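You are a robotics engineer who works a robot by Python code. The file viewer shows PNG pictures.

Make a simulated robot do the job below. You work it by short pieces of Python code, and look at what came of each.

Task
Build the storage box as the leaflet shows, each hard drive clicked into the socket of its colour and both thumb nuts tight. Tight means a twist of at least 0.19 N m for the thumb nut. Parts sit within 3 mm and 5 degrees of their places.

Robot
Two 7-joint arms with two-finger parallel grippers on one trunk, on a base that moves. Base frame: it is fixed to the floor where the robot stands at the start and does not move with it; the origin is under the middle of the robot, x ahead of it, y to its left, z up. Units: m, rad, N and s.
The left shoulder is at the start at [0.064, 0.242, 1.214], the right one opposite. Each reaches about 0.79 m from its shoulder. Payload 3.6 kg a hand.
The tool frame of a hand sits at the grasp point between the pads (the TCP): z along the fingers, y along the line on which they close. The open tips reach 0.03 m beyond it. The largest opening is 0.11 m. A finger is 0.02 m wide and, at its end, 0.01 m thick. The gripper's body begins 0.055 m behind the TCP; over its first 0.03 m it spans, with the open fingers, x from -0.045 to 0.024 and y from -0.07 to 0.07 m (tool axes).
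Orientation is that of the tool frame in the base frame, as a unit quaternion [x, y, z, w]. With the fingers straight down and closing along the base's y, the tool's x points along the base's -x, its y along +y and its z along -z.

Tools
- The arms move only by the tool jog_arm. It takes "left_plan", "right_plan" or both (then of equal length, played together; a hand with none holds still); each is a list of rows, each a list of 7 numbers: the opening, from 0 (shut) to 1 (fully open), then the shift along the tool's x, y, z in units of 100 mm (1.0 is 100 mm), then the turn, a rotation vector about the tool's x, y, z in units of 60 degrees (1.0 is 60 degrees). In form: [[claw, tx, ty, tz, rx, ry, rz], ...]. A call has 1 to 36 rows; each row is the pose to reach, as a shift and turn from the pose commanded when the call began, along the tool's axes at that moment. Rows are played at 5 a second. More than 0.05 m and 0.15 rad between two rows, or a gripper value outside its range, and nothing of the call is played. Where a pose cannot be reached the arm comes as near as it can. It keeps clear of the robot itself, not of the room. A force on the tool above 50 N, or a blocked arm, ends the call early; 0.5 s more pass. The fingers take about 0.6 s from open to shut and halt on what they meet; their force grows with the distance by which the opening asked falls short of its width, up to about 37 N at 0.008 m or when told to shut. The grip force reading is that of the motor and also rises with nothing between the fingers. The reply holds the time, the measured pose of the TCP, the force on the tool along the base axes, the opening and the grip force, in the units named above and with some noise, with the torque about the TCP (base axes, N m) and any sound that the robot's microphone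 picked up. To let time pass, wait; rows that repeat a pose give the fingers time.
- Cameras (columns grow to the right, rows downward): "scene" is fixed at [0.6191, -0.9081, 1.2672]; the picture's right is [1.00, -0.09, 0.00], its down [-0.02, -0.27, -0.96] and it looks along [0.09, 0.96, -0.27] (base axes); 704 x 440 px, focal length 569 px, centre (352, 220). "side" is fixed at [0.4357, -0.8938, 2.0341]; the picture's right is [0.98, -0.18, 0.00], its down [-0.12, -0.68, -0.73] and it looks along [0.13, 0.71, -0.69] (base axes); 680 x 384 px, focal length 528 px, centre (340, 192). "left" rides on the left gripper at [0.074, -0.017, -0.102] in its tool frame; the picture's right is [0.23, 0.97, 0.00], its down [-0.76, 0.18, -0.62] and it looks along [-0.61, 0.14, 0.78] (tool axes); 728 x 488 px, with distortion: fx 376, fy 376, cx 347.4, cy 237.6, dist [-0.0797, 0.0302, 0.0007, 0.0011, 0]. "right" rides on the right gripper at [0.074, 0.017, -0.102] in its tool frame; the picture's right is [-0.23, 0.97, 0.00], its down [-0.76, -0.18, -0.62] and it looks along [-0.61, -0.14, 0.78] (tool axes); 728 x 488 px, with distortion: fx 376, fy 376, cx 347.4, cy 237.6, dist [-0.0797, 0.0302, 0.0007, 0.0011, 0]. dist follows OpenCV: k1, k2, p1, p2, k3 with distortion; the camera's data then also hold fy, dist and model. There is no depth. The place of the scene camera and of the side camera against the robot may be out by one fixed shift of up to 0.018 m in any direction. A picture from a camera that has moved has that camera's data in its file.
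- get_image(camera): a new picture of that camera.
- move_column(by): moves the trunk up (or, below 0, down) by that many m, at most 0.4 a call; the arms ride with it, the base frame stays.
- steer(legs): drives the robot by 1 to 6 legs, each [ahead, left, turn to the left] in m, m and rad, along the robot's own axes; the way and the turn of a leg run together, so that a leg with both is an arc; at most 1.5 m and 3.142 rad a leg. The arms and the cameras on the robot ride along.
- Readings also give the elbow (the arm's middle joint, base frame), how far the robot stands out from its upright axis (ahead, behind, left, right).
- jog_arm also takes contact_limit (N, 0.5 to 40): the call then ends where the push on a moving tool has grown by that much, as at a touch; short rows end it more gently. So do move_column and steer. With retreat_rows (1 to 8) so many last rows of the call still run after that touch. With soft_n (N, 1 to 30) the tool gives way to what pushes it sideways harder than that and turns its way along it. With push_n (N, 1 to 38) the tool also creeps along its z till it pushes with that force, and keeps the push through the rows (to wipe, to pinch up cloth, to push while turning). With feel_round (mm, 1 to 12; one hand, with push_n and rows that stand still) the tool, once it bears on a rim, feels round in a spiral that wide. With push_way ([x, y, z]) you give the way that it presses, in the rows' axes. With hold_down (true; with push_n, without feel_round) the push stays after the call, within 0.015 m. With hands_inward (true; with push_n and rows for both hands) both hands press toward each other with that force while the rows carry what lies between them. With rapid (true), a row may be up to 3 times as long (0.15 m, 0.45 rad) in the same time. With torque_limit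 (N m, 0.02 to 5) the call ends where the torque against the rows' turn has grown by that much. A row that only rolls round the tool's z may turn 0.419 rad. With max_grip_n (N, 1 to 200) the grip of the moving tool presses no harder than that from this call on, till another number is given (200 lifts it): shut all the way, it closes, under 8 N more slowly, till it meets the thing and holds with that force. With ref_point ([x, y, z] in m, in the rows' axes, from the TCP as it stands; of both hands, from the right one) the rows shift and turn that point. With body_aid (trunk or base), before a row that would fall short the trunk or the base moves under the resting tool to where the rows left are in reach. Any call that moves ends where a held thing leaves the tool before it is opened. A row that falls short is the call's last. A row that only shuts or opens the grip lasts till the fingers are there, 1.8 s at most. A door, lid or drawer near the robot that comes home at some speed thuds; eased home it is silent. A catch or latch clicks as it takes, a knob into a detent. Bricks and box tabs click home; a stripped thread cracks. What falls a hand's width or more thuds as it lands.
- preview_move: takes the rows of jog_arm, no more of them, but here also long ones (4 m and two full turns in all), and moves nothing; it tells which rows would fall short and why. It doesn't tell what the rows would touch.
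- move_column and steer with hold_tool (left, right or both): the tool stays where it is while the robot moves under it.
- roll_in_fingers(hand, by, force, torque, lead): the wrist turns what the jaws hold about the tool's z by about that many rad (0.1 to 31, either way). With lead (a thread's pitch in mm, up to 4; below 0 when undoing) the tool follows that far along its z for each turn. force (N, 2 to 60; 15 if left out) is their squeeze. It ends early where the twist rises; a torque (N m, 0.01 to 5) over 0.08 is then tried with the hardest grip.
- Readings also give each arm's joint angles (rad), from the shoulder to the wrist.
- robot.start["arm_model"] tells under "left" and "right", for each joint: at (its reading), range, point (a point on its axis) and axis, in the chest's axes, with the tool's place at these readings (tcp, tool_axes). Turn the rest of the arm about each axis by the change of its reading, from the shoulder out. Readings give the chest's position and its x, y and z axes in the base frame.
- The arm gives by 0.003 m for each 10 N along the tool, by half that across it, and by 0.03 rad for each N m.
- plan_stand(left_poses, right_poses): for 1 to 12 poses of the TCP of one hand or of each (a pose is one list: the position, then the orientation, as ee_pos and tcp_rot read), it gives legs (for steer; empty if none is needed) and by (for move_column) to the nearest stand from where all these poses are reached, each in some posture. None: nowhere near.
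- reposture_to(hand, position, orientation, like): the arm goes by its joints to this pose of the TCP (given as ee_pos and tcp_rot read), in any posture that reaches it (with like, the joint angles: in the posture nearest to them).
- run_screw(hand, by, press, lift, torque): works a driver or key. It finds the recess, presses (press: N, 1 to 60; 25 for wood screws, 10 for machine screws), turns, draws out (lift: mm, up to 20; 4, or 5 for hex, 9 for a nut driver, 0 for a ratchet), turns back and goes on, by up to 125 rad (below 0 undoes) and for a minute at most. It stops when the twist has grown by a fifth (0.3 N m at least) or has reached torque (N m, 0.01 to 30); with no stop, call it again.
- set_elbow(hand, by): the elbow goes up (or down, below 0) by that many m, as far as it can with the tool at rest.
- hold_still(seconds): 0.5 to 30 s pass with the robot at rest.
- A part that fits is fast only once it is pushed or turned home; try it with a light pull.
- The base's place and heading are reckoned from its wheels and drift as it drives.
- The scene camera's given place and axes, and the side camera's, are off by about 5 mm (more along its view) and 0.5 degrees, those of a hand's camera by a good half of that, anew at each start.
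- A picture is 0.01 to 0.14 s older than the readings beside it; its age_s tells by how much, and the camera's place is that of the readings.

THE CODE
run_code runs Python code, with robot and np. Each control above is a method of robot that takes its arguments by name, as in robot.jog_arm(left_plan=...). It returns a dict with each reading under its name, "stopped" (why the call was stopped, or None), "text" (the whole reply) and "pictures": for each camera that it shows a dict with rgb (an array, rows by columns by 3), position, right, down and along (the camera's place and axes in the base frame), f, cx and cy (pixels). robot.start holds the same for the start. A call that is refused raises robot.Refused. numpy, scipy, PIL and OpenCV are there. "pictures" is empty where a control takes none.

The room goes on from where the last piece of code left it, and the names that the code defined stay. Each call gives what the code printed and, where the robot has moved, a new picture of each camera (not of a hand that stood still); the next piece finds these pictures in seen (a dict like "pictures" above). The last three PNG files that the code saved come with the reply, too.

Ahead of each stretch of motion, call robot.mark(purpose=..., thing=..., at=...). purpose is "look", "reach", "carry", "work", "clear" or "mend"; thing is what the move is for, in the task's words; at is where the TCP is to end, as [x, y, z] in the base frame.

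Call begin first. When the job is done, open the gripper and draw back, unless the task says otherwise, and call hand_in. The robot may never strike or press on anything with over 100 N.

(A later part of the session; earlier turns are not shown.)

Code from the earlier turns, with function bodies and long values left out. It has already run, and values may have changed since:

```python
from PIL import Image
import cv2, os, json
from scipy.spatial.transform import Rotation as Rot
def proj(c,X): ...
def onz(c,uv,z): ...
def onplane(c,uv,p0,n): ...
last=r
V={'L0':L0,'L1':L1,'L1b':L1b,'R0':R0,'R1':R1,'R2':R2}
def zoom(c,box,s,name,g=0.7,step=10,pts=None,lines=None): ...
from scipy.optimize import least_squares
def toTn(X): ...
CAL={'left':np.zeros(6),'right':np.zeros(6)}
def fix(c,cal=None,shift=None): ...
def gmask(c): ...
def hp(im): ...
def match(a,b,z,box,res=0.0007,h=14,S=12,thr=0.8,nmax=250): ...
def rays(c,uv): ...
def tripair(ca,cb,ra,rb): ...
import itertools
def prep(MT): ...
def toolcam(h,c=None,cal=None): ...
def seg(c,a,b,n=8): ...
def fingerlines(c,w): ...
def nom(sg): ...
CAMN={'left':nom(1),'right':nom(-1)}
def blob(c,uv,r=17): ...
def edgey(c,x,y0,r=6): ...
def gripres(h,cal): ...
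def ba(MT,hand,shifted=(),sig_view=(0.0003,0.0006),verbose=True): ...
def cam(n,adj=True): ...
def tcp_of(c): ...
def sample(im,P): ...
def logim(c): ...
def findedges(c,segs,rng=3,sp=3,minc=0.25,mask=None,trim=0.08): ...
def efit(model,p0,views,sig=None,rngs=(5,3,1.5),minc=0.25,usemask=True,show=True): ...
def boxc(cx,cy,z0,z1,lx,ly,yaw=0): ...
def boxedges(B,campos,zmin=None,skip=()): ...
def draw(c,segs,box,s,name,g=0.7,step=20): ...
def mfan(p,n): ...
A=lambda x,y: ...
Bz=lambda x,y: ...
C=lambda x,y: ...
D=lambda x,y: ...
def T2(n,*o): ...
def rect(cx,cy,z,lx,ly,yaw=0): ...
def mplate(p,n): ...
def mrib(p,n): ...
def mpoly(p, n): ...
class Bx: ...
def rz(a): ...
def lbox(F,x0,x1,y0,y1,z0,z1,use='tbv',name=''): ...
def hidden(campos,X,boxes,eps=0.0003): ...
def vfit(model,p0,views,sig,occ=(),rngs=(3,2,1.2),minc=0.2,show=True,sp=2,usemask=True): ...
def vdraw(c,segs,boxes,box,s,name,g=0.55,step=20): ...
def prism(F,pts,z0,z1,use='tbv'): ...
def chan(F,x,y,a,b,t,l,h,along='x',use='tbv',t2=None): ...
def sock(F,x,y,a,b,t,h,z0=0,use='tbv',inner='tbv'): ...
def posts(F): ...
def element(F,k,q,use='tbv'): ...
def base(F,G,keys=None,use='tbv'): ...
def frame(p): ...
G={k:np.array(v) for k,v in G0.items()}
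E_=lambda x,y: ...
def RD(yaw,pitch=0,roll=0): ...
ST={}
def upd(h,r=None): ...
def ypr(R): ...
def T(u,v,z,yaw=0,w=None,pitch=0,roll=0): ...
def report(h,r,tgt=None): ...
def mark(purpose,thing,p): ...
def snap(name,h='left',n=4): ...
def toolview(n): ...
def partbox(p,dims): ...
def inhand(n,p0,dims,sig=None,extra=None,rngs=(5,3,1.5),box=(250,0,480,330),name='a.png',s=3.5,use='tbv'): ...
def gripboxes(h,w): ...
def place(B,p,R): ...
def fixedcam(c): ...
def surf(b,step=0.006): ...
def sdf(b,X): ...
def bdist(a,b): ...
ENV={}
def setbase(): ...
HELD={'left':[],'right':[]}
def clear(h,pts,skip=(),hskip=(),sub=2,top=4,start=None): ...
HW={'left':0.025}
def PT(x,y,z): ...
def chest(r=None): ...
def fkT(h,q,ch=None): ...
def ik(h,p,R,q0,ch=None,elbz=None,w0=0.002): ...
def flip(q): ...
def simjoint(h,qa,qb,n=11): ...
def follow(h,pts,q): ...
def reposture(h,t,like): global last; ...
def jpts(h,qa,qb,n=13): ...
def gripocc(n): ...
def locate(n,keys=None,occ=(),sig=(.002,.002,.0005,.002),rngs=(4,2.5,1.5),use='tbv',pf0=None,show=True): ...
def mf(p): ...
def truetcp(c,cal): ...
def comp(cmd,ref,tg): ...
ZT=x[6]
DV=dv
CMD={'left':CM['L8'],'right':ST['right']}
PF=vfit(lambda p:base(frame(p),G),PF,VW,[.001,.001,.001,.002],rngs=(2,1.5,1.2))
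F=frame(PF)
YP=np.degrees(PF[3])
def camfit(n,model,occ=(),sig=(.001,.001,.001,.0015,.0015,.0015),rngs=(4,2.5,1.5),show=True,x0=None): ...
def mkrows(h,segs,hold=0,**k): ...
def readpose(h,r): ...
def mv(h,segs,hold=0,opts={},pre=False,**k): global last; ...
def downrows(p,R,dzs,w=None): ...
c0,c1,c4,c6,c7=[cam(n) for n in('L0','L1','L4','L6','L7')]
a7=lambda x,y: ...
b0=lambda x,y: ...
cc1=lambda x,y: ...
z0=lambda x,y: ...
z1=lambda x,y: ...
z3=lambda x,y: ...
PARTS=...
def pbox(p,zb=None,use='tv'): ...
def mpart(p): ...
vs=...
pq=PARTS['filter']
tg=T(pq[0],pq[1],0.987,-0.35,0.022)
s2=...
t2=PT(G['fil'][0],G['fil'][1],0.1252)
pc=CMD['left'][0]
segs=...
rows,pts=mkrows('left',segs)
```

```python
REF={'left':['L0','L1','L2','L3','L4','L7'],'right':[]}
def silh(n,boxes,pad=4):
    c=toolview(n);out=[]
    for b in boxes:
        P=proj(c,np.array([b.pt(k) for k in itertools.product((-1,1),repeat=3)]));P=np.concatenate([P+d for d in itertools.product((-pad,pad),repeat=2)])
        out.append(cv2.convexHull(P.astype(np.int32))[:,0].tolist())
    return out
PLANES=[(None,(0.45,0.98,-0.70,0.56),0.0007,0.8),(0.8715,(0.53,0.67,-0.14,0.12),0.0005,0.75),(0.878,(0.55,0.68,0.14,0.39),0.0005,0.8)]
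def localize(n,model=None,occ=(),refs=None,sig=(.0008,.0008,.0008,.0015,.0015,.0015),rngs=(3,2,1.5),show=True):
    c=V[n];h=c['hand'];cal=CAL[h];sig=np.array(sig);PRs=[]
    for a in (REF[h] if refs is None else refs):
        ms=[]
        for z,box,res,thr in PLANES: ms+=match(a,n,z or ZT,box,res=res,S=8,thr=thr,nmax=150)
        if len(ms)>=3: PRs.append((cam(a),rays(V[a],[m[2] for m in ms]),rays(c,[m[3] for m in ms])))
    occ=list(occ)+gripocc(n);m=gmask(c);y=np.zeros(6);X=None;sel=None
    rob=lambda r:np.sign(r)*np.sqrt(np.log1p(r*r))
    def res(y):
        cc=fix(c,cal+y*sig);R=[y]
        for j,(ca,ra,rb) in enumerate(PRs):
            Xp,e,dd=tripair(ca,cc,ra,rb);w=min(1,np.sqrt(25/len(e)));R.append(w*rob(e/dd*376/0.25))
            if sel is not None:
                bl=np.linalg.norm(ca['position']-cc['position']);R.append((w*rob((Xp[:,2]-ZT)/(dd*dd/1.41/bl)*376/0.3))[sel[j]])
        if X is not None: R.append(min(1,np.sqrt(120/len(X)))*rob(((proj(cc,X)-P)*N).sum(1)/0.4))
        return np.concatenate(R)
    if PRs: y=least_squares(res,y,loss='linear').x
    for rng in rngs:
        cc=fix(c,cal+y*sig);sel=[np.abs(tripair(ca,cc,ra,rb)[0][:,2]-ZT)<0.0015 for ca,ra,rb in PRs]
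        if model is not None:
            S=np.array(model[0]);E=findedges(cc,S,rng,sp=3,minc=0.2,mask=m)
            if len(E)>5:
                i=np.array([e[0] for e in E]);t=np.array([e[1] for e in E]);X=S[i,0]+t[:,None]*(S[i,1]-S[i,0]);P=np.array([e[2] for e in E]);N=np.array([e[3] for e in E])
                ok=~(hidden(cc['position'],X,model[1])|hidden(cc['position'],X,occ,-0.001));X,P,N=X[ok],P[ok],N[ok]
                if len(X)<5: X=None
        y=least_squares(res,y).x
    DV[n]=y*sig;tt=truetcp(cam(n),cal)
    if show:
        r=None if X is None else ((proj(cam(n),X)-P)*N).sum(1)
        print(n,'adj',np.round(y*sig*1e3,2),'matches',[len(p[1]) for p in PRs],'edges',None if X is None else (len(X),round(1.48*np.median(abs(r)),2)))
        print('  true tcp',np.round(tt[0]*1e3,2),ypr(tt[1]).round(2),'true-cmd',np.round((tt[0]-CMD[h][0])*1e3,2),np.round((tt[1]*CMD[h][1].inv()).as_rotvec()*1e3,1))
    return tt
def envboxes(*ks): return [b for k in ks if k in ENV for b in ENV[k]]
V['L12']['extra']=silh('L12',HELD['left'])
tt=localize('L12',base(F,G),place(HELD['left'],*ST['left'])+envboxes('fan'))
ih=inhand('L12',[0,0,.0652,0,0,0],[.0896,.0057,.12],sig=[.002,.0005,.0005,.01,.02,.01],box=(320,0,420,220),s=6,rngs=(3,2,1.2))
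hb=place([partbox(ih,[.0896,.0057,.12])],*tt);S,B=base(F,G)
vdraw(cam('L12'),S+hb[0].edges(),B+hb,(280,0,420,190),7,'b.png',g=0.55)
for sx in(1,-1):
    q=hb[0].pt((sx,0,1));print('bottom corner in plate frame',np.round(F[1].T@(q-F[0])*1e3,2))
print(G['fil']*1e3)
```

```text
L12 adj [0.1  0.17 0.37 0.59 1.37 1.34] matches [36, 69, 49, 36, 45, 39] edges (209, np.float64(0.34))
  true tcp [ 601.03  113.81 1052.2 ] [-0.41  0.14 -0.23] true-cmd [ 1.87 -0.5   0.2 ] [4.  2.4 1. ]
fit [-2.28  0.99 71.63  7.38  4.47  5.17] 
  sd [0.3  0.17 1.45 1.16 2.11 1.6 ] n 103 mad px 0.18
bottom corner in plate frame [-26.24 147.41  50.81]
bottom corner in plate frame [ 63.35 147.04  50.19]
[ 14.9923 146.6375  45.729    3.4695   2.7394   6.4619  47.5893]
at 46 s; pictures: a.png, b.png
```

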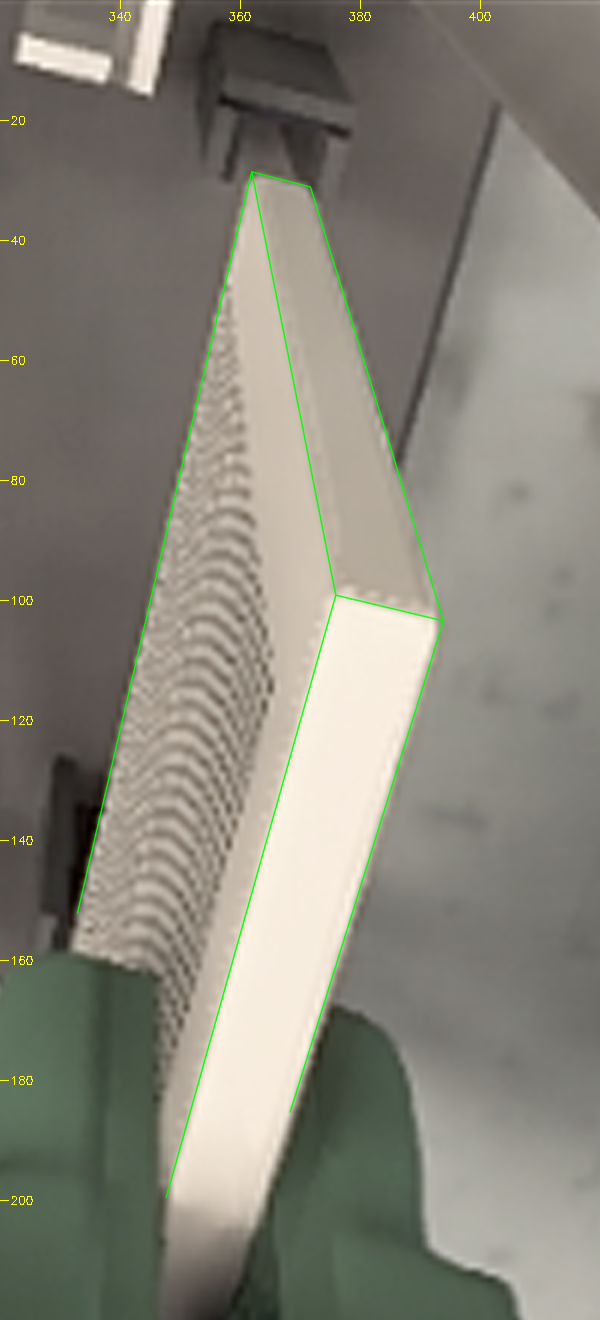

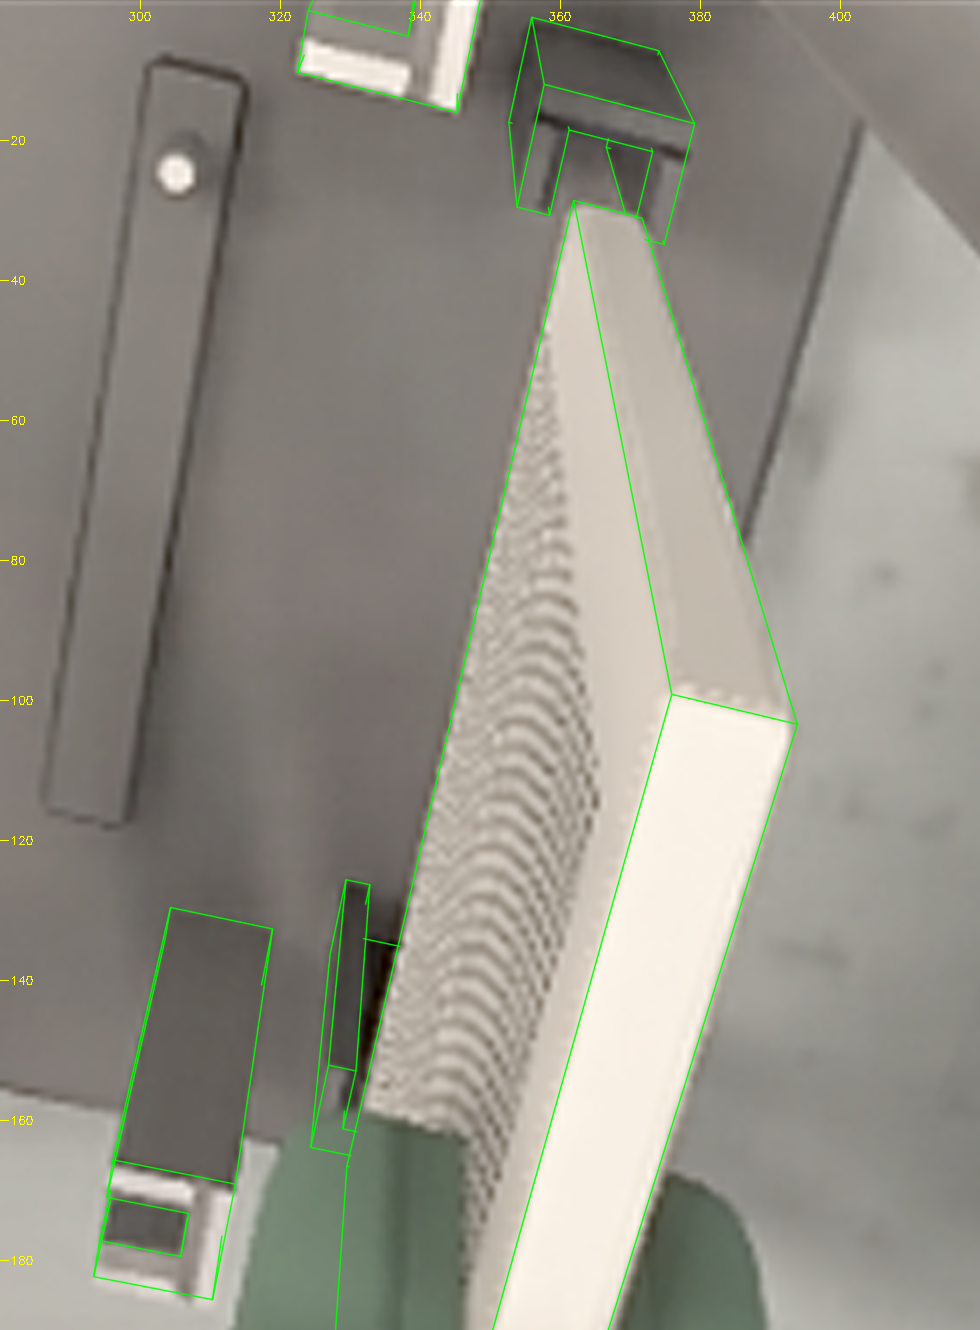

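```python
def topbox(p):
    """p: centre of top face (tool frame), rotvec, dims along tool x,y and height"""
    R=Rot.from_rotvec(p[3:6]).as_matrix();return Bx(np.array(p[:3])+R@[0,0,p[8]/2],np.array(p[6:9])/2,R)
def inhand2(ns,p0,sig,rngs=(3,2,1.2),box=(300,0,440,240),s=5,name='a.png',extra=None):
    w=V[ns[0]]['width'];h=V[ns[0]]['hand']
    occ=[Bx([0,sg*(w/2+0.008),-0.01],[0.0115,0.008,0.0415]) for sg in(-1,1)]+[Bx([0,0,-0.08],[0.025,0.055,0.0255])]
    def m(p): b=topbox(p);return b.edges(),[b]
    p=vfit(m,p0,{n:toolview(n) for n in ns},sig,occ=occ,rngs=rngs,usemask=False)
    if name: vdraw(toolview(ns[0]),m(p)[0],m(p)[1]+occ,box,s,name,g=0.7)
    return p
def rel(X,F_=None):
    F_=F_ or frame(PF);return np.round(F_[1].T@(np.array(X)-F_[0])*1e3,2)
for hh in(.12,None):
    ih=inhand2(['L12'],[0,0,.0052,0,0,0,.0896,.0057,.12],[.002,.0005,0,.01,.02,.01,0,.0003,.002 if hh is None else 0],name=None)
    hb=place([topbox(ih)],*tt)
    print([rel(hb[0].pt((sx,0,1))) for sx in(1,-1)],rel(hb[0].pt((0,0,-1))))
```

```text
fit [ -0.71   0.35   5.2    3.05  -3.05   6.    89.6    5.4  120.  ] 
  sd [0.04 0.07 0.   0.66 0.99 1.8  0.   0.05 0.  ] n 100 mad px 0.21
[array([-27.17, 146.86,  56.9 ]), array([ 62.43, 146.42,  56.95])] [ 17.56 146.53 176.93]
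fit [ -0.71   0.36   5.2    2.72  -3.63   5.87  89.6    5.41 120.56] 
  sd [0.05 0.07 0.   1.45 2.49 1.82 0.   0.06 2.13] n 100 mad px 0.21
[array([-27.09, 146.91,  56.32]), array([ 62.51, 146.47,  56.42])] [ 17.57 146.54 176.93]
at 46 s; pictures: none, as the robot has not moved
```

```python
p=CMD['left'][0]+[-.0026,0,0];R=RD(YP+0.12)
mv('left',[downrows(p,R,[1.5,4,6.5,8.5,10.5,12.5,16,21,26,31,36,41,46,51,54,56,57.5,58.7])],hold=2,opts=dict(contact_limit=8))
```

```text
t=49.7 left p=[597.9 112.8 994.6] ypr=[-0.32  0.17 -0.11] F=[2.5 0.2 2.3] M=[-0.01 -0.06  0.01] w=0.0053 gf=37.0 stopped=None
   miss mm=[ 1.37 -1.47  1.31] mrad=[1.9 3.  0.6] ee-cam=[-0.3  1.  -0. ]
   ['left_mean force: [1.38, 0.85, 2.48]', 'right_mean force: [0.18, -0.03, 0.03]']
at 50 s; pictures: scene, left, side
```

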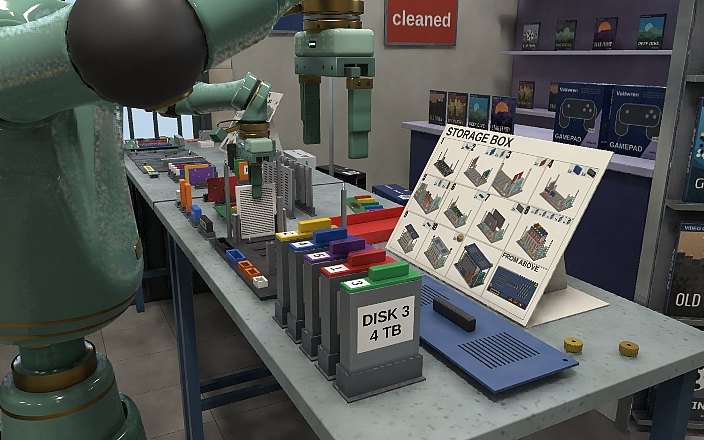

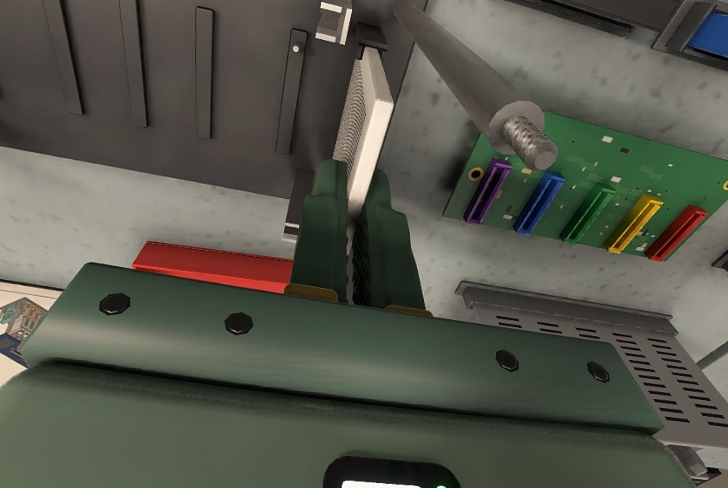

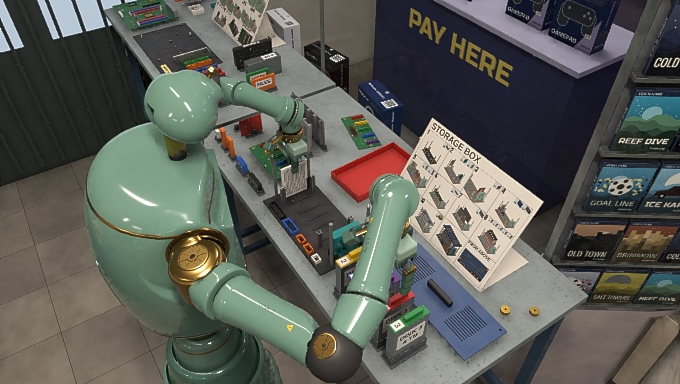

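```python
snap('L13')
tc=toolcam('left')
for p in[(252,184.5),(266,184),(243,220),(220,270),(276,153),(437.5,218),(453,224),(464,257),(487,317),(428,180)]:
    print(p,np.round(onplane(tc,p,[0.0095,0,0],np.array([1.,0,0]))*1e3,1))
tt=localize('L10',base(F,G),envboxes('fan'))
c10=cam('L10');z10=lambda x,y:(150+x/4.5,y/4.5)
for p in[(788,134),(731,461),(763,128),(815,140),(702,463),(749,473)]:print(p,rel(onz(c10,z10(*p),F[0][2]+0.0075)),rel(onz(c10,z10(*p),F[0][2]+0.001)))
a=zoom(V['L10'],(295,15,345,115),11,None,g=0.5,lines=[seg(c10,a,b) for a,b in element(F,'slot',G['slot'],'t')[0]]);b=zoom(V['L10'],(295,15,345,115),11,None,g=0.5)
Image.fromarray(np.hstack([a,b])).save('a.png')
zoom(V['L11'],(200,0,290,210),6,'b.png',g=0.6);zoom(V['L7'],(505,110,595,180),13,'c.png',g=0.6);
```

```text
(252, 184.5) [  9.5 -34.2   2.3]
(266, 184) [  9.5 -30.    4.2]
(243, 220) [  9.5 -32.9 -16.9]
(220, 270) [  9.5 -34.  -37.7]
(276, 153) [  9.5 -30.2  27.1]
(437.5, 218) [ 9.5 29.9  3.8]
(453, 224) [ 9.5 35.3  2. ]
(464, 257) [  9.5  34.9 -15.5]
(487, 317) [  9.5  35.4 -39.3]
(428, 180) [ 9.5 31.1 30.8]
L10 adj [ 0.08 -0.08  0.29 -0.57  0.81  0.82] matches [19, 18, 54, 59, 17, 22] edges (859, np.float64(0.45))
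  true tcp [ 600.59 -124.18 1085.21] [-0.1  -0.16  0.09] true-cmd [   4.04 -238.49   91.91] [-1.6 -2.8  4.4]
(788, 134) [  -5.68 -115.78    7.5 ] [  -4.57 -115.91    1.  ]
(731, 461) [  50.71 -115.08    7.5 ] [  53.   -115.19    1.  ]
(763, 128) [  -5.64 -120.      7.5 ] [  -4.54 -120.21    1.  ]
(815, 140) [  -5.8  -111.23    7.5 ] [  -4.69 -111.26    1.  ]
(702, 463) [  52.29 -120.23    7.5 ] [  54.61 -120.45    1.  ]
(749, 473) [  52.17 -111.43    7.5 ] [  54.49 -111.46    1.  ]
at 50 s; pictures: a.png, b.png, c.png
```

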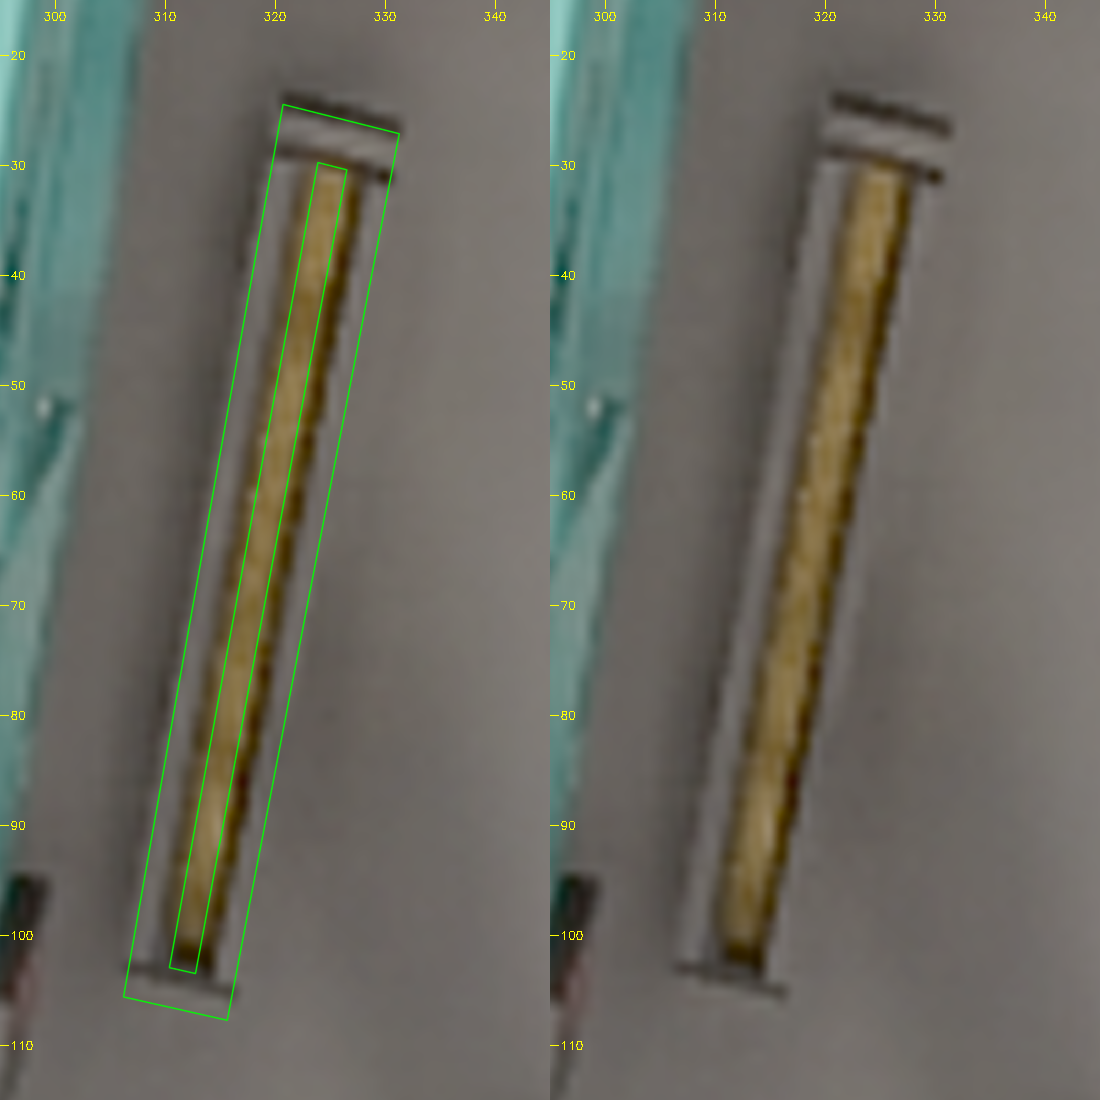

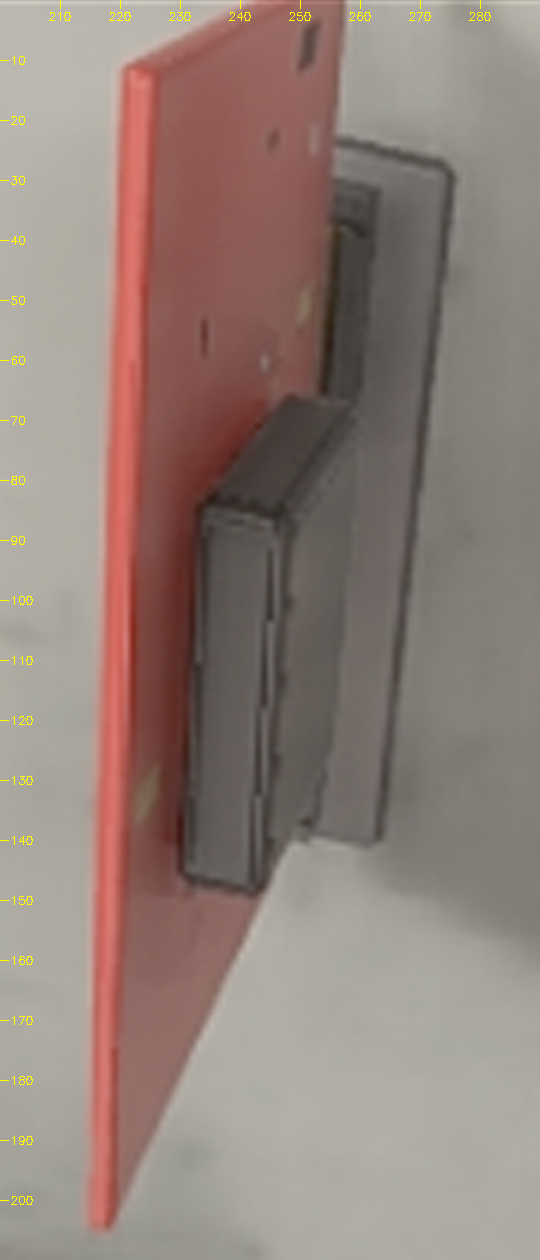

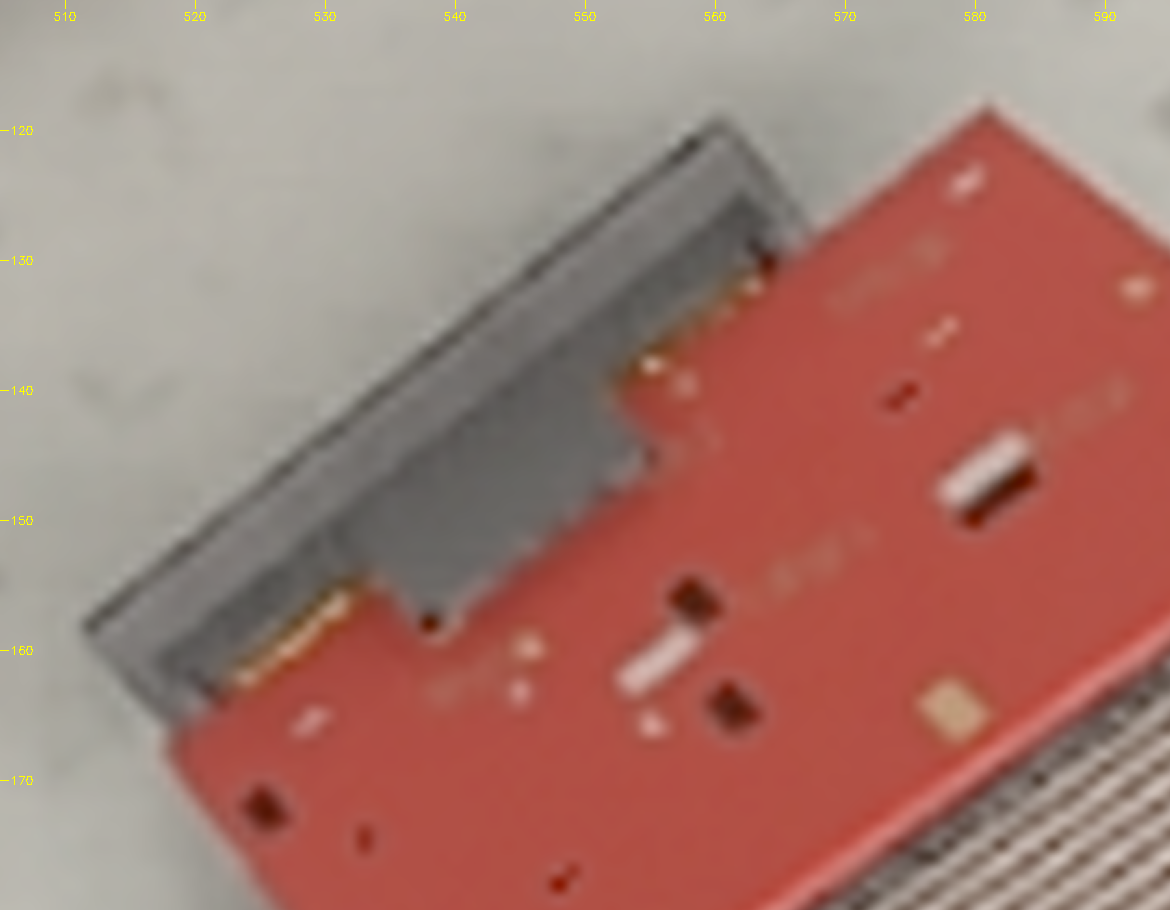

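```python
def gripboxes(h,w):
    sg=-1 if h=='left' else 1;B=[]
    def ab(x0,x1,y0,y1,z0,z1,n): B.append(Bx([(x0+x1)/2,(y0+y1)/2,(z0+z1)/2],[abs(x1-x0)/2,abs(y1-y0)/2,abs(z1-z0)/2],name=n))
    for s in(-1,1):
        ab(-.0105,.0105,s*w/2,s*(w/2+.0105),.003,.031,'tip');ab(-.012,.012,s*w/2,s*(w/2+.0152),-.043,.003,'finger');ab(-.014,.014,s*(w/2-.001),s*(w/2+.018),-.056,-.043,'mount')
    ab(-.0245,.0245,-.056,.056,-.105,-.055,'body');ab(-.046,-.024,-.03,.03,-.10,-.056,'sidebox')
    for a in(0,np.pi/4): B.append(Bx([0,0,-.125],[.0335,.0335,.022],rz(a),name='wrist'))
    B.append(Bx([0,0,-.195],[.045,.045,.05],name='wristball'))
    t,M=CAMN[h];B.append(Bx(t+M.apply([0,0,-.012]),[.014,.014,.014],M.as_matrix(),name='camera'))
    B.append(Bx([.055,sg*.013,-.122],[.025,.005,.009],rz(sg*0.23),name='camarm'))
    return B
hc=(onz(c7,(511.5,158.3),ZT+.002)+onz(c7,(560.5,119),ZT+.002))/2;print(hc)
ENV['filter']=[lbox(F,.015-.045,.015+.045,.1466-.003,.1466+.003,0,.12)];HELD['left']=[];HW['left']=0
pc=CMD['left'][0];pq=PARTS['red'];tg=T(hc[0]+.0005,pq[1]+.0003,0.9595,-0.35,0.018)
s1=[0.02,[T(pc[0],pc[1],1.035,YP,0.02),T(pc[0]+.004,pc[1]+.04,1.05,YP,0.02)]]
s2=[[T(tg[0][0],.44,1.03,-0.35,.018),T(*tg[0][:2],1.005,-0.35,.018),T(*tg[0][:2],.98,-0.35,.018)],([tg],dict(vmax=0.012,ease=1))]
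rows,pts=mkrows('left',s1+s2)
if clear('left',pts[1:],start=pts[0])>0.004 and mv('left',s1+s2,pre=True):
    mark('clear','filter',[pc[0]+.004,pc[1]+.04,1.05]);mv('left',s1)
    mark('reach','red card',tg[0]);mv('left',s2+[0.0],hold=1);snap('L14');print(last['left_joint angles'],toTn(last['left_elbow']))
```

```text
[0.6316 0.4661 0.8603]
clearance: [(('tip', 'filter'), np.float64(4.6), 1), (('tip', 'red'), np.float64(7.8), 17), (('finger', 'filter'), np.float64(8.5), 0), (('finger', 'red'), np.float64(20.1), 18)]
20 every row is in reach
t=51.8 left p=[ 601.6  153.6 1051.3] ypr=[-0.46  0.03  0.02] F=[-0.5  0.3 -0.2] M=[-0.01  0.02  0.  ] w=0.0203 gf=0.2 stopped=None
   miss mm=[ 1.02 -0.73  1.26] mrad=[-0.4  0.5  0.3] ee-cam=[-0.2  0.4 -0.7]
t=55.8 left p=[632.8 477.  958.7] ypr=[-0.59  0.03 -0.08] F=[-0.3 -1.4 -0.8] M=[-0.16 -0.02  0.01] w=0.0009 gf=37.0 stopped=None
   miss mm=[ 0.71 -0.81 -0.82] mrad=[ 1.3  0.6 -4.2] ee-cam=[0.1 0.4 0.5]
   ['left_mean force: [-0.06, -1.33, 0.2]', 'right_mean force: [0.57, -0.25, -0.05]']
[0.927, 1.703, -1.237, 1.438, 2.122, -1.395, 0.368] [0.3648 0.4433 1.2543]
at 56 s; pictures: scene, left, side
```

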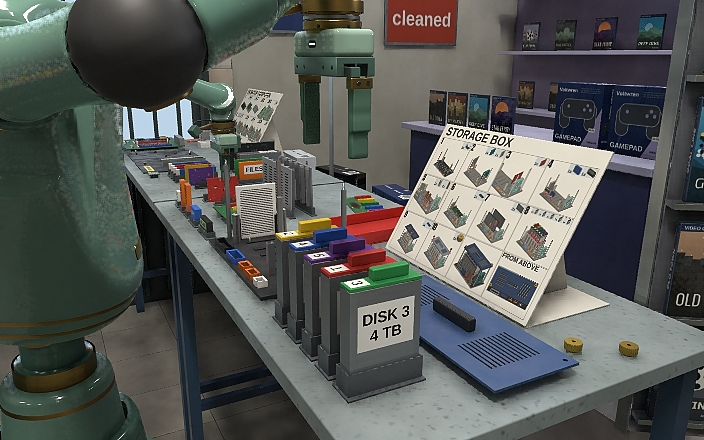

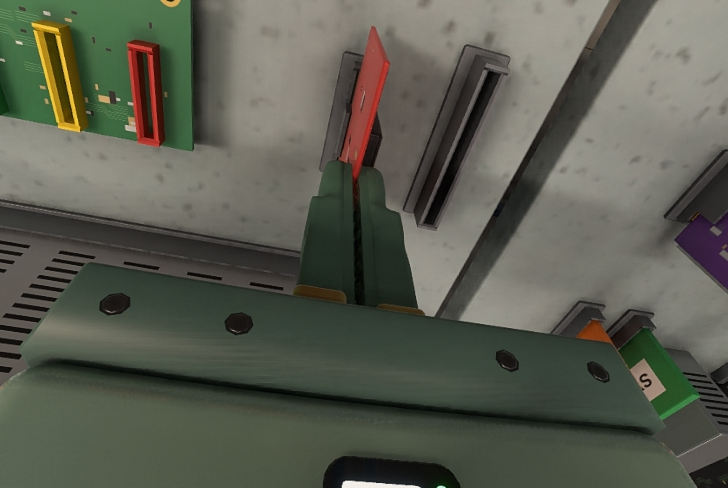

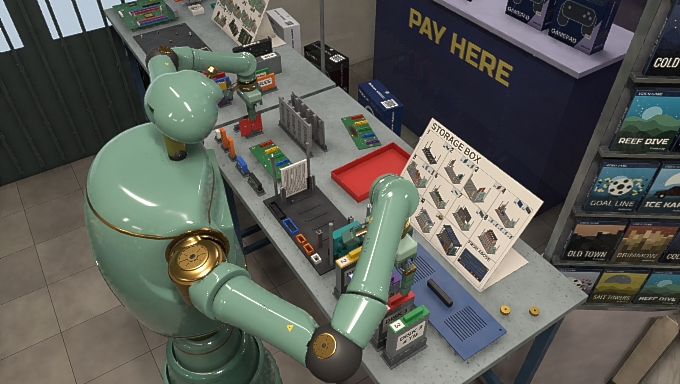

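```python
del ENV['red'];HW['left']=0.0016
HELD['left']=[Bx([.0075,0,.021+.038],[.043,.001,.038],name='held')]
t3=PT(.023,-.1157,0.098);print(t3);pc=CMD['left'][0]
segs=[([T(pc[0],pc[1]-.0004,0.992,-0.35)],dict(vmax=0.012,ease=1)),[T(pc[0],pc[1],1.03,-0.35),T(.615,.38,1.115,YP),T(t3[0],.2,1.12,YP),T(t3[0],.04,1.12,YP),T(t3[0],t3[1]+.02,1.06,YP),T(t3[0],t3[1]+.0012,1.02,YP)],([T(t3[0],t3[1]+.001,0.984,YP)],dict(vmax=0.012,ease=1))]
rows,pts=mkrows('left',segs)
if clear('left',pts,skip=('table',))>0.003 and mv('left',segs,pre=True):
    mark('carry','red card',t3);mv('left',segs,hold=1);snap('L15');print(last['left_joint angles'],toTn(last['left_elbow']))
```

```text
[ 0.605  -0.1481  0.9681]
clearance: [(('tip', 'fan'), np.float64(4.5), 29), (('held', 's_slot'), np.float64(9.4), 29), (('held', 'posts'), np.float64(10.2), 15), (('held', 's_fan'), np.float64(11.6), 29)]
30 every row is in reach
t=62.0 left p=[ 604.9 -148.5  984.7] ypr=[-0.57  0.06 -0.26] F=[ 0.4 -0.4  0.1] M=[0.   0.   0.02] w=0.0009 gf=36.6 stopped=None
   miss mm=[-0.07 -1.43  0.7 ] mrad=[ 4.6  1.  -1.7] ee-cam=[-0.3  1.5  0.7]
[1.288, 0.323, -1.3, 1.737, 2.005, -2.203, 2.36] [0.5816 0.1389 1.1287]
at 62 s; pictures: scene, left, side
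```

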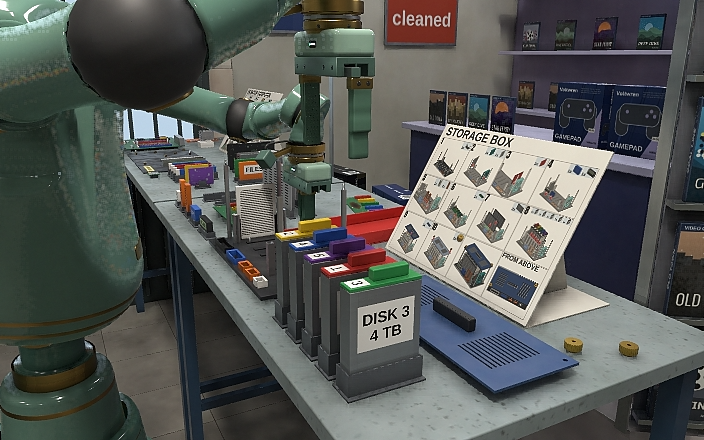

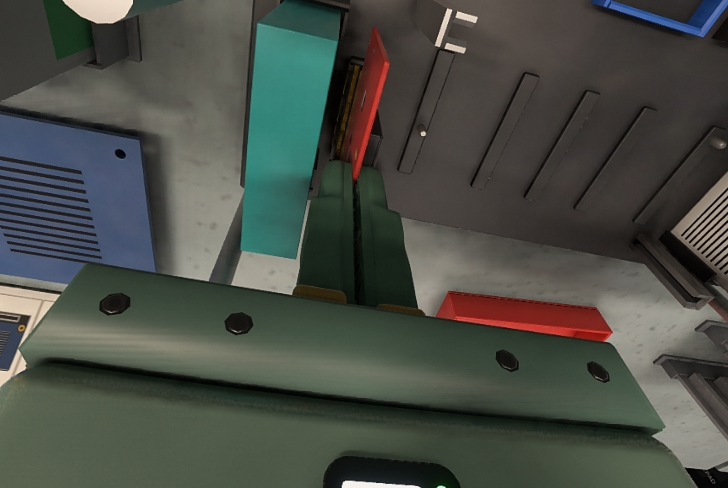

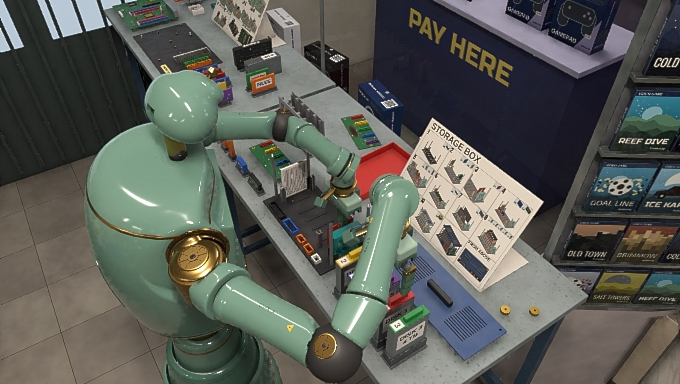

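```python
V['L15']['extra']=silh('L15',[Bx([.0075,0.002,.021+.038],[.043,.005,.038])])
tt=localize('L15',base(F,G),place(HELD['left'],*ST['left'])+envboxes('fan','filter'))
def mcard(p):
    R=Rot.from_rotvec(p[3:6]).as_matrix();Fc=(np.array(p[:3]),R)
    b=lbox(Fc,-.0425+.0075,.0425+.0075,-.0008,.0008,0,p[6]);t=lbox(Fc,p[8]-.028,p[8]+.028,-.0008,.0008,p[6],p[6]+p[7]);return b.edges(),[b,t],t
w=V['L15']['width'];occ=[Bx([0,sg*(w/2+0.008),-0.01],[0.0115,0.008,0.0415]) for sg in(-1,1)]
ic=vfit(lambda p:mcard(p)[:2],[0,0,.0215,0,0,0,.0675,.008,0],{'L15':toolview('L15')},[.002,.0004,0,.01,.02,.005,0,0,0],occ=occ,rngs=(3,2,1.2),usemask=False)
hb=place(mcard(ic)[1],*tt);S,B=base(F,G)
a=vdraw(cam('L15'),S+hb[0].edges()+hb[1].edges(),B+hb,(325,15,400,190),7,None,g=0.5);b=zoom(V['L15'],(325,15,400,190),7,None,g=0.5)
Image.fromarray(np.hstack([a,b])).save('a.png')
print([rel(hb[1].pt((sx,0,1))) for sx in(1,-1)],rel(hb[0].pt((0,0,-1))))
```

```text
L15 adj [ 0.97  0.14  0.9  -0.03  0.25  0.64] matches [11, 11, 22, 23, 6, 12] edges (470, np.float64(0.42))
  true tcp [ 605.36 -147.39  984.08] [-0.59  0.07 -0.3 ] true-cmd [ 0.37 -0.3   0.08] [ 5.2  1.2 -2. ]
fit [ 1.4   0.35 21.5  10.41  9.85  2.13 67.5   8.    0.  ] 
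  sd [0.09 0.11 0.   1.68 3.54 3.19 0.   0.   0.  ] n 84 mad px 0.25
[array([  -6.9 , -114.81,   17.33]), array([  49.1 , -115.04,   16.71])] [  14.43 -114.5    92.6 ]
at 62 s; pictures: a.png
```

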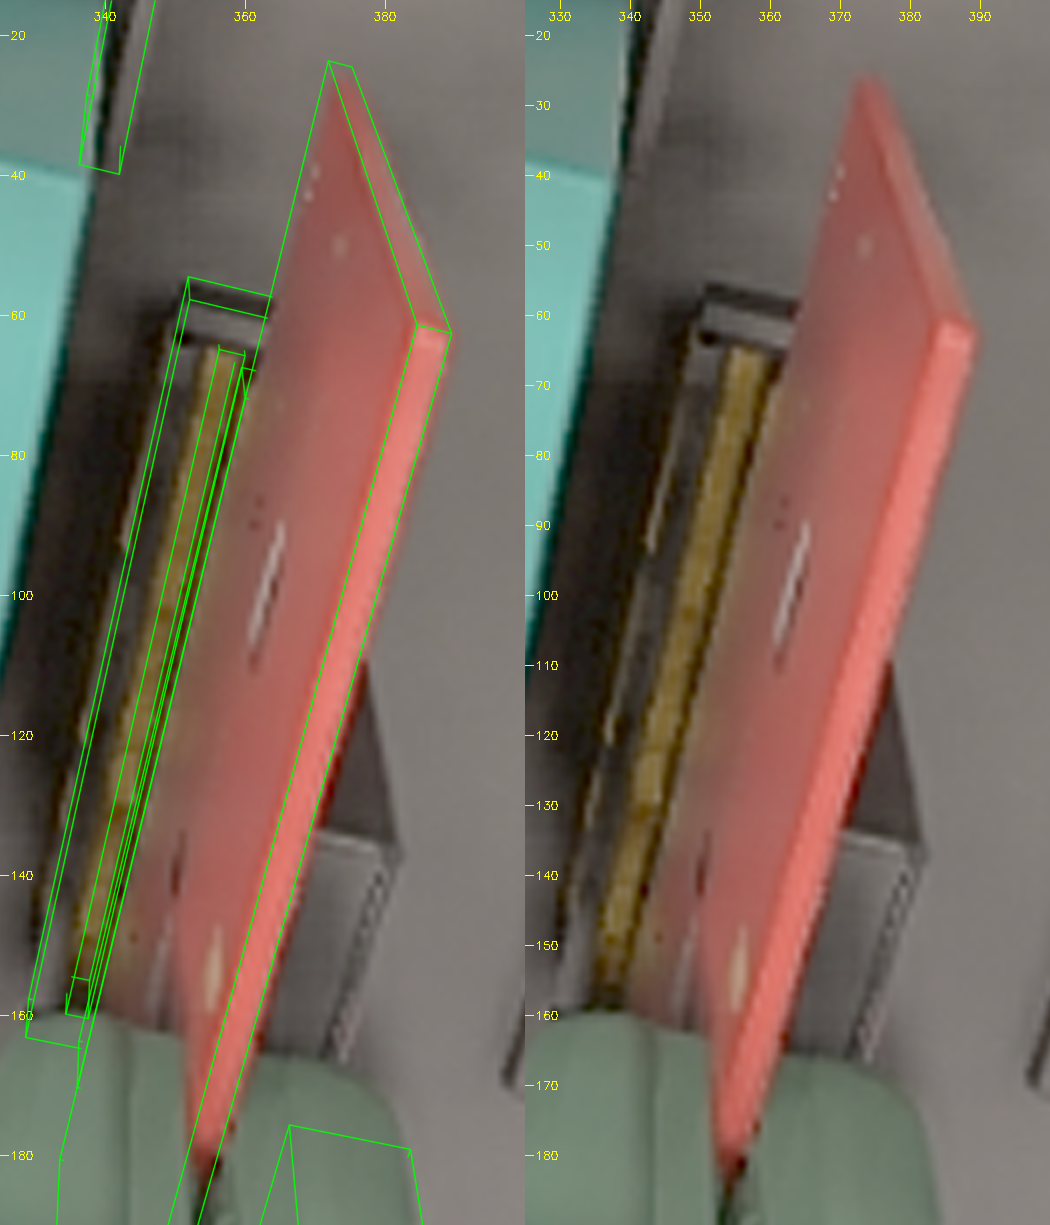

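```python
c15=cam('L15');tv=toolview('L15')
for nm,p,z in[('top',(386.7,61.8),.0215),('bot',(374.2,25.3),.0215+.0675)]:
    X=onplane(tv,p,[0,0,z],np.array([0,0,1.]));print(nm,X*1e3,rel(tt[0]+tt[1].apply(X)))
def profile(c,F_,xs,ys,z):
    X=np.array([[F_[0]+F_[1]@[x_,y_,z] for y_ in ys] for x_ in xs]);P=proj(c,X.reshape(-1,3)).reshape(len(xs),len(ys),2);return sample(c['rgb'].astype(float),P).mean(0)
ys=np.arange(-.122,-.1095,.0005)
for n in('L15','L10','L2'):
    pr=profile(cam(n),F,np.linspace(0,.02,20),ys,.0075);print(n);print(' '.join('%.1f:%d/%d'%(y*1e3,p.mean(),p[0]-p[2]) for y,p in zip(ys,pr)))
```

```text
top [51.3284  0.4291 21.5   ] [ -27.99 -114.35   92.58]
bot [51.5737  0.2366 89.    ] [ -28.32 -114.19   25.08]
L15
-122.0:2/3 -121.5:2/5 -121.0:8/8 -120.5:21/11 -120.0:15/10 -119.5:9/7 -119.0:9/5 -118.5:11/6 -118.0:12/12 -117.5:21/25 -117.0:36/38 -116.5:35/46 -116.0:35/46 -115.5:31/38 -115.0:17/27 -114.5:12/20 -114.0:30/28 -113.5:41/35 -113.0:40/39 -112.5:39/41 -112.0:40/42 -111.5:41/43 -111.0:42/46 -110.5:44/49 -110.0:47/51
L10
-122.0:26/6 -121.5:24/6 -121.0:22/6 -120.5:23/6 -120.0:31/7 -119.5:41/7 -119.0:44/8 -118.5:40/9 -118.0:29/13 -117.5:24/20 -117.0:30/30 -116.5:41/42 -116.0:45/50 -115.5:46/53 -115.0:43/48 -114.5:30/37 -114.0:15/24 -113.5:17/16 -113.0:35/12 -112.5:45/9 -112.0:45/9 -111.5:44/9 -111.0:44/9 -110.5:45/9 -110.0:45/9
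L2
-122.0:50/8 -121.5:50/8 -121.0:51/9 -120.5:52/9 -120.0:53/9 -119.5:53/8 -119.0:48/8 -118.5:36/9 -118.0:26/10 -117.5:23/13 -117.0:21/18 -116.5:21/22 -116.0:23/26 -115.5:26/27 -115.0:27/25 -114.5:26/22 -114.0:31/17 -113.5:43/13 -113.0:52/10 -112.5:52/8 -112.0:40/6 -111.5:23/5 -111.0:12/4 -110.5:11/4 -110.0:17/4
at 62 s; pictures: none, as the robot has not moved
```

```python
p=CMD['left'][0]+[.0017,-.00155,0];R=RD(YP+0.1)
mark('carry','red card',p-[0,0,.017])
mv('left',[downrows(p,R,[1.5,4,6.5,8,9.5,11,12.5,14,15.5,17,18])],hold=2,opts=dict(contact_limit=7))
```

```text
t=64.5 left p=[ 607.5 -150.9  973.8] ypr=[-0.58  0.47 -0.19] F=[-0.6  0.3  1.8] M=[0.02 0.06 0.05] w=0.0009 gf=36.9 stopped=stopped in row 10 (left hand): the force on the tool changed by as much as was asked; the commanded pose now lies on the row's line, as far along as the tool got
   miss mm=[ 0.79 -2.29  7.76] mrad=[ 3.3  8.1 -3.7] ee-cam=[-0.9  0.4 -1.1]
   ["stopped in row 10 (left hand): the force on the tool changed by as much as was asked; the commanded pose now lies on the row's line, as far along as the tool got"]
at 64 s; pictures: scene, left, side
```

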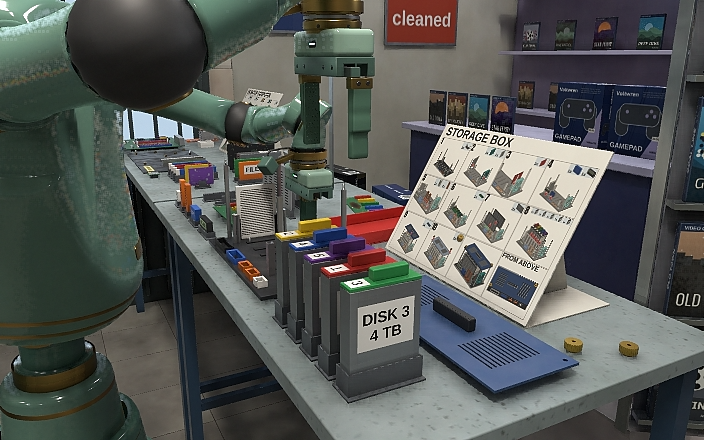

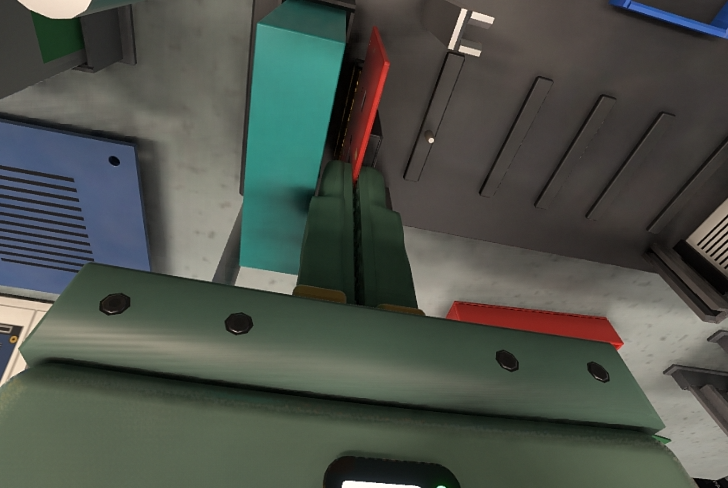

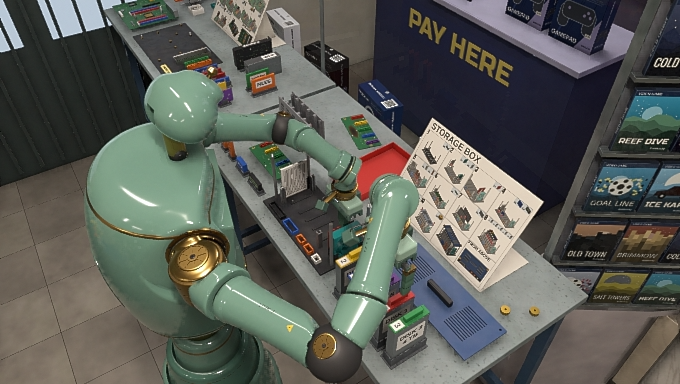

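```python
snap('L16',n=8);V['L16']['extra']=V['L15']['extra']
tt=localize('L16',base(F,G),place(HELD['left'],*ST['left'])+envboxes('fan','filter'))
a=zoom(V['L16'],(325,15,400,190),7,None,g=0.4);b=zoom(V['L15'],(325,15,400,190),7,None,g=0.4)
Image.fromarray(np.hstack([a,b])).save('a.png')
for nm,X in[('top',[.05133,.00043,.0215]),('bot',[.05157,.00024,.089]),('tab near',[.0299,.0002,.097]),('tab far',[-.0261,.0001,.097])]: print(nm,rel(tt[0]+tt[1].apply(X)))
pr=profile(cam('L16'),F,np.linspace(0,.02,20),ys,.0075);print(' '.join('%.1f:%d/%d'%(y*1e3,p.mean(),p[0]-p[2]) for y,p in zip(ys,pr)))
print(last['text'])
```

```text
L16 adj [ 1.51 -0.52  1.04 -0.76  0.08  0.07] matches [12, 14, 25, 23, 6, 9] edges (381, np.float64(0.29))
  true tcp [ 607.45 -149.38  972.69] [-0.59  0.43 -0.2 ] true-cmd [ 0.42  1.38 -0.54] [ 0.3 -0.7 -0. ]
top [ -26.02 -116.36   81.5 ]
bot [ -26.76 -116.32   14.  ]
tab near [  -5.15 -116.37    5.84]
tab far [  50.85 -116.58    5.43]
-122.0:1/2 -121.5:1/3 -121.0:9/7 -120.5:18/10 -120.0:6/6 -119.5:2/4 -119.0:2/4 -118.5:2/5 -118.0:6/11 -117.5:31/23 -117.0:33/25 -116.5:23/22 -116.0:25/20 -115.5:28/20 -115.0:29/21 -114.5:31/23 -114.0:32/25 -113.5:35/27 -113.0:37/29 -112.5:45/29 -112.0:44/32 -111.5:39/38 -111.0:47/47 -110.5:52/56 -110.0:55/63
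time_s: 64.5
left_ee_pos: [0.6172, 0.0984, 0.9727]
left_tcp_rot: [-0.194, 0.981, 0.0, -0.003]
left_wrist_force: [-0.7, 0.0, 1.8]
left_moment: [0.0, 0.06, 0.05]
left_width: 0.0009
left_gripper_force: 36.9
left_joint angles: [1.262, 0.316, -1.299, 1.71, 1.969, -2.182, 2.325]
left_elbow: [0.4822, 0.3511, 1.1225]
right_ee_pos: [0.6426, -0.2394, 1.189]
right_tcp_rot: [-0.199, 0.98, 0.0, 0.002]
right_wrist_force: [0.3, -0.4, 0.0]
right_moment: [0.02, 0.02, 0.01]
right_width: 0.11
right_gripper_force: 0.1
right_joint angles: [1.824, 1.038, -1.286, 1.934, -2.32, 2.484, 2.855]
right_elbow: [0.4886, -0.4645, 1.2755]
left joints allow a turn about the tool's z of: [5.585, -0.698]
trunk travel left (down, up): [-0.353, 0.41]
robot x, y, heading: [0.1862, -0.0063, 0.145]
stands out: [0.499, 0.327, 0.376, 0.568]
chest position: [0.2247, 0.0005, 1.2397]
chest axes: [[0.9846, 0.14, -0.1043], [-0.1407, 0.99, 0.0001], [0.1033, 0.0145, 0.9945]]
stopped in row 10 (left hand): the force on the tool changed by as much as was asked; the commanded pose now lies on the row's line, as far along as the tool got
at 64 s; pictures: a.png
```

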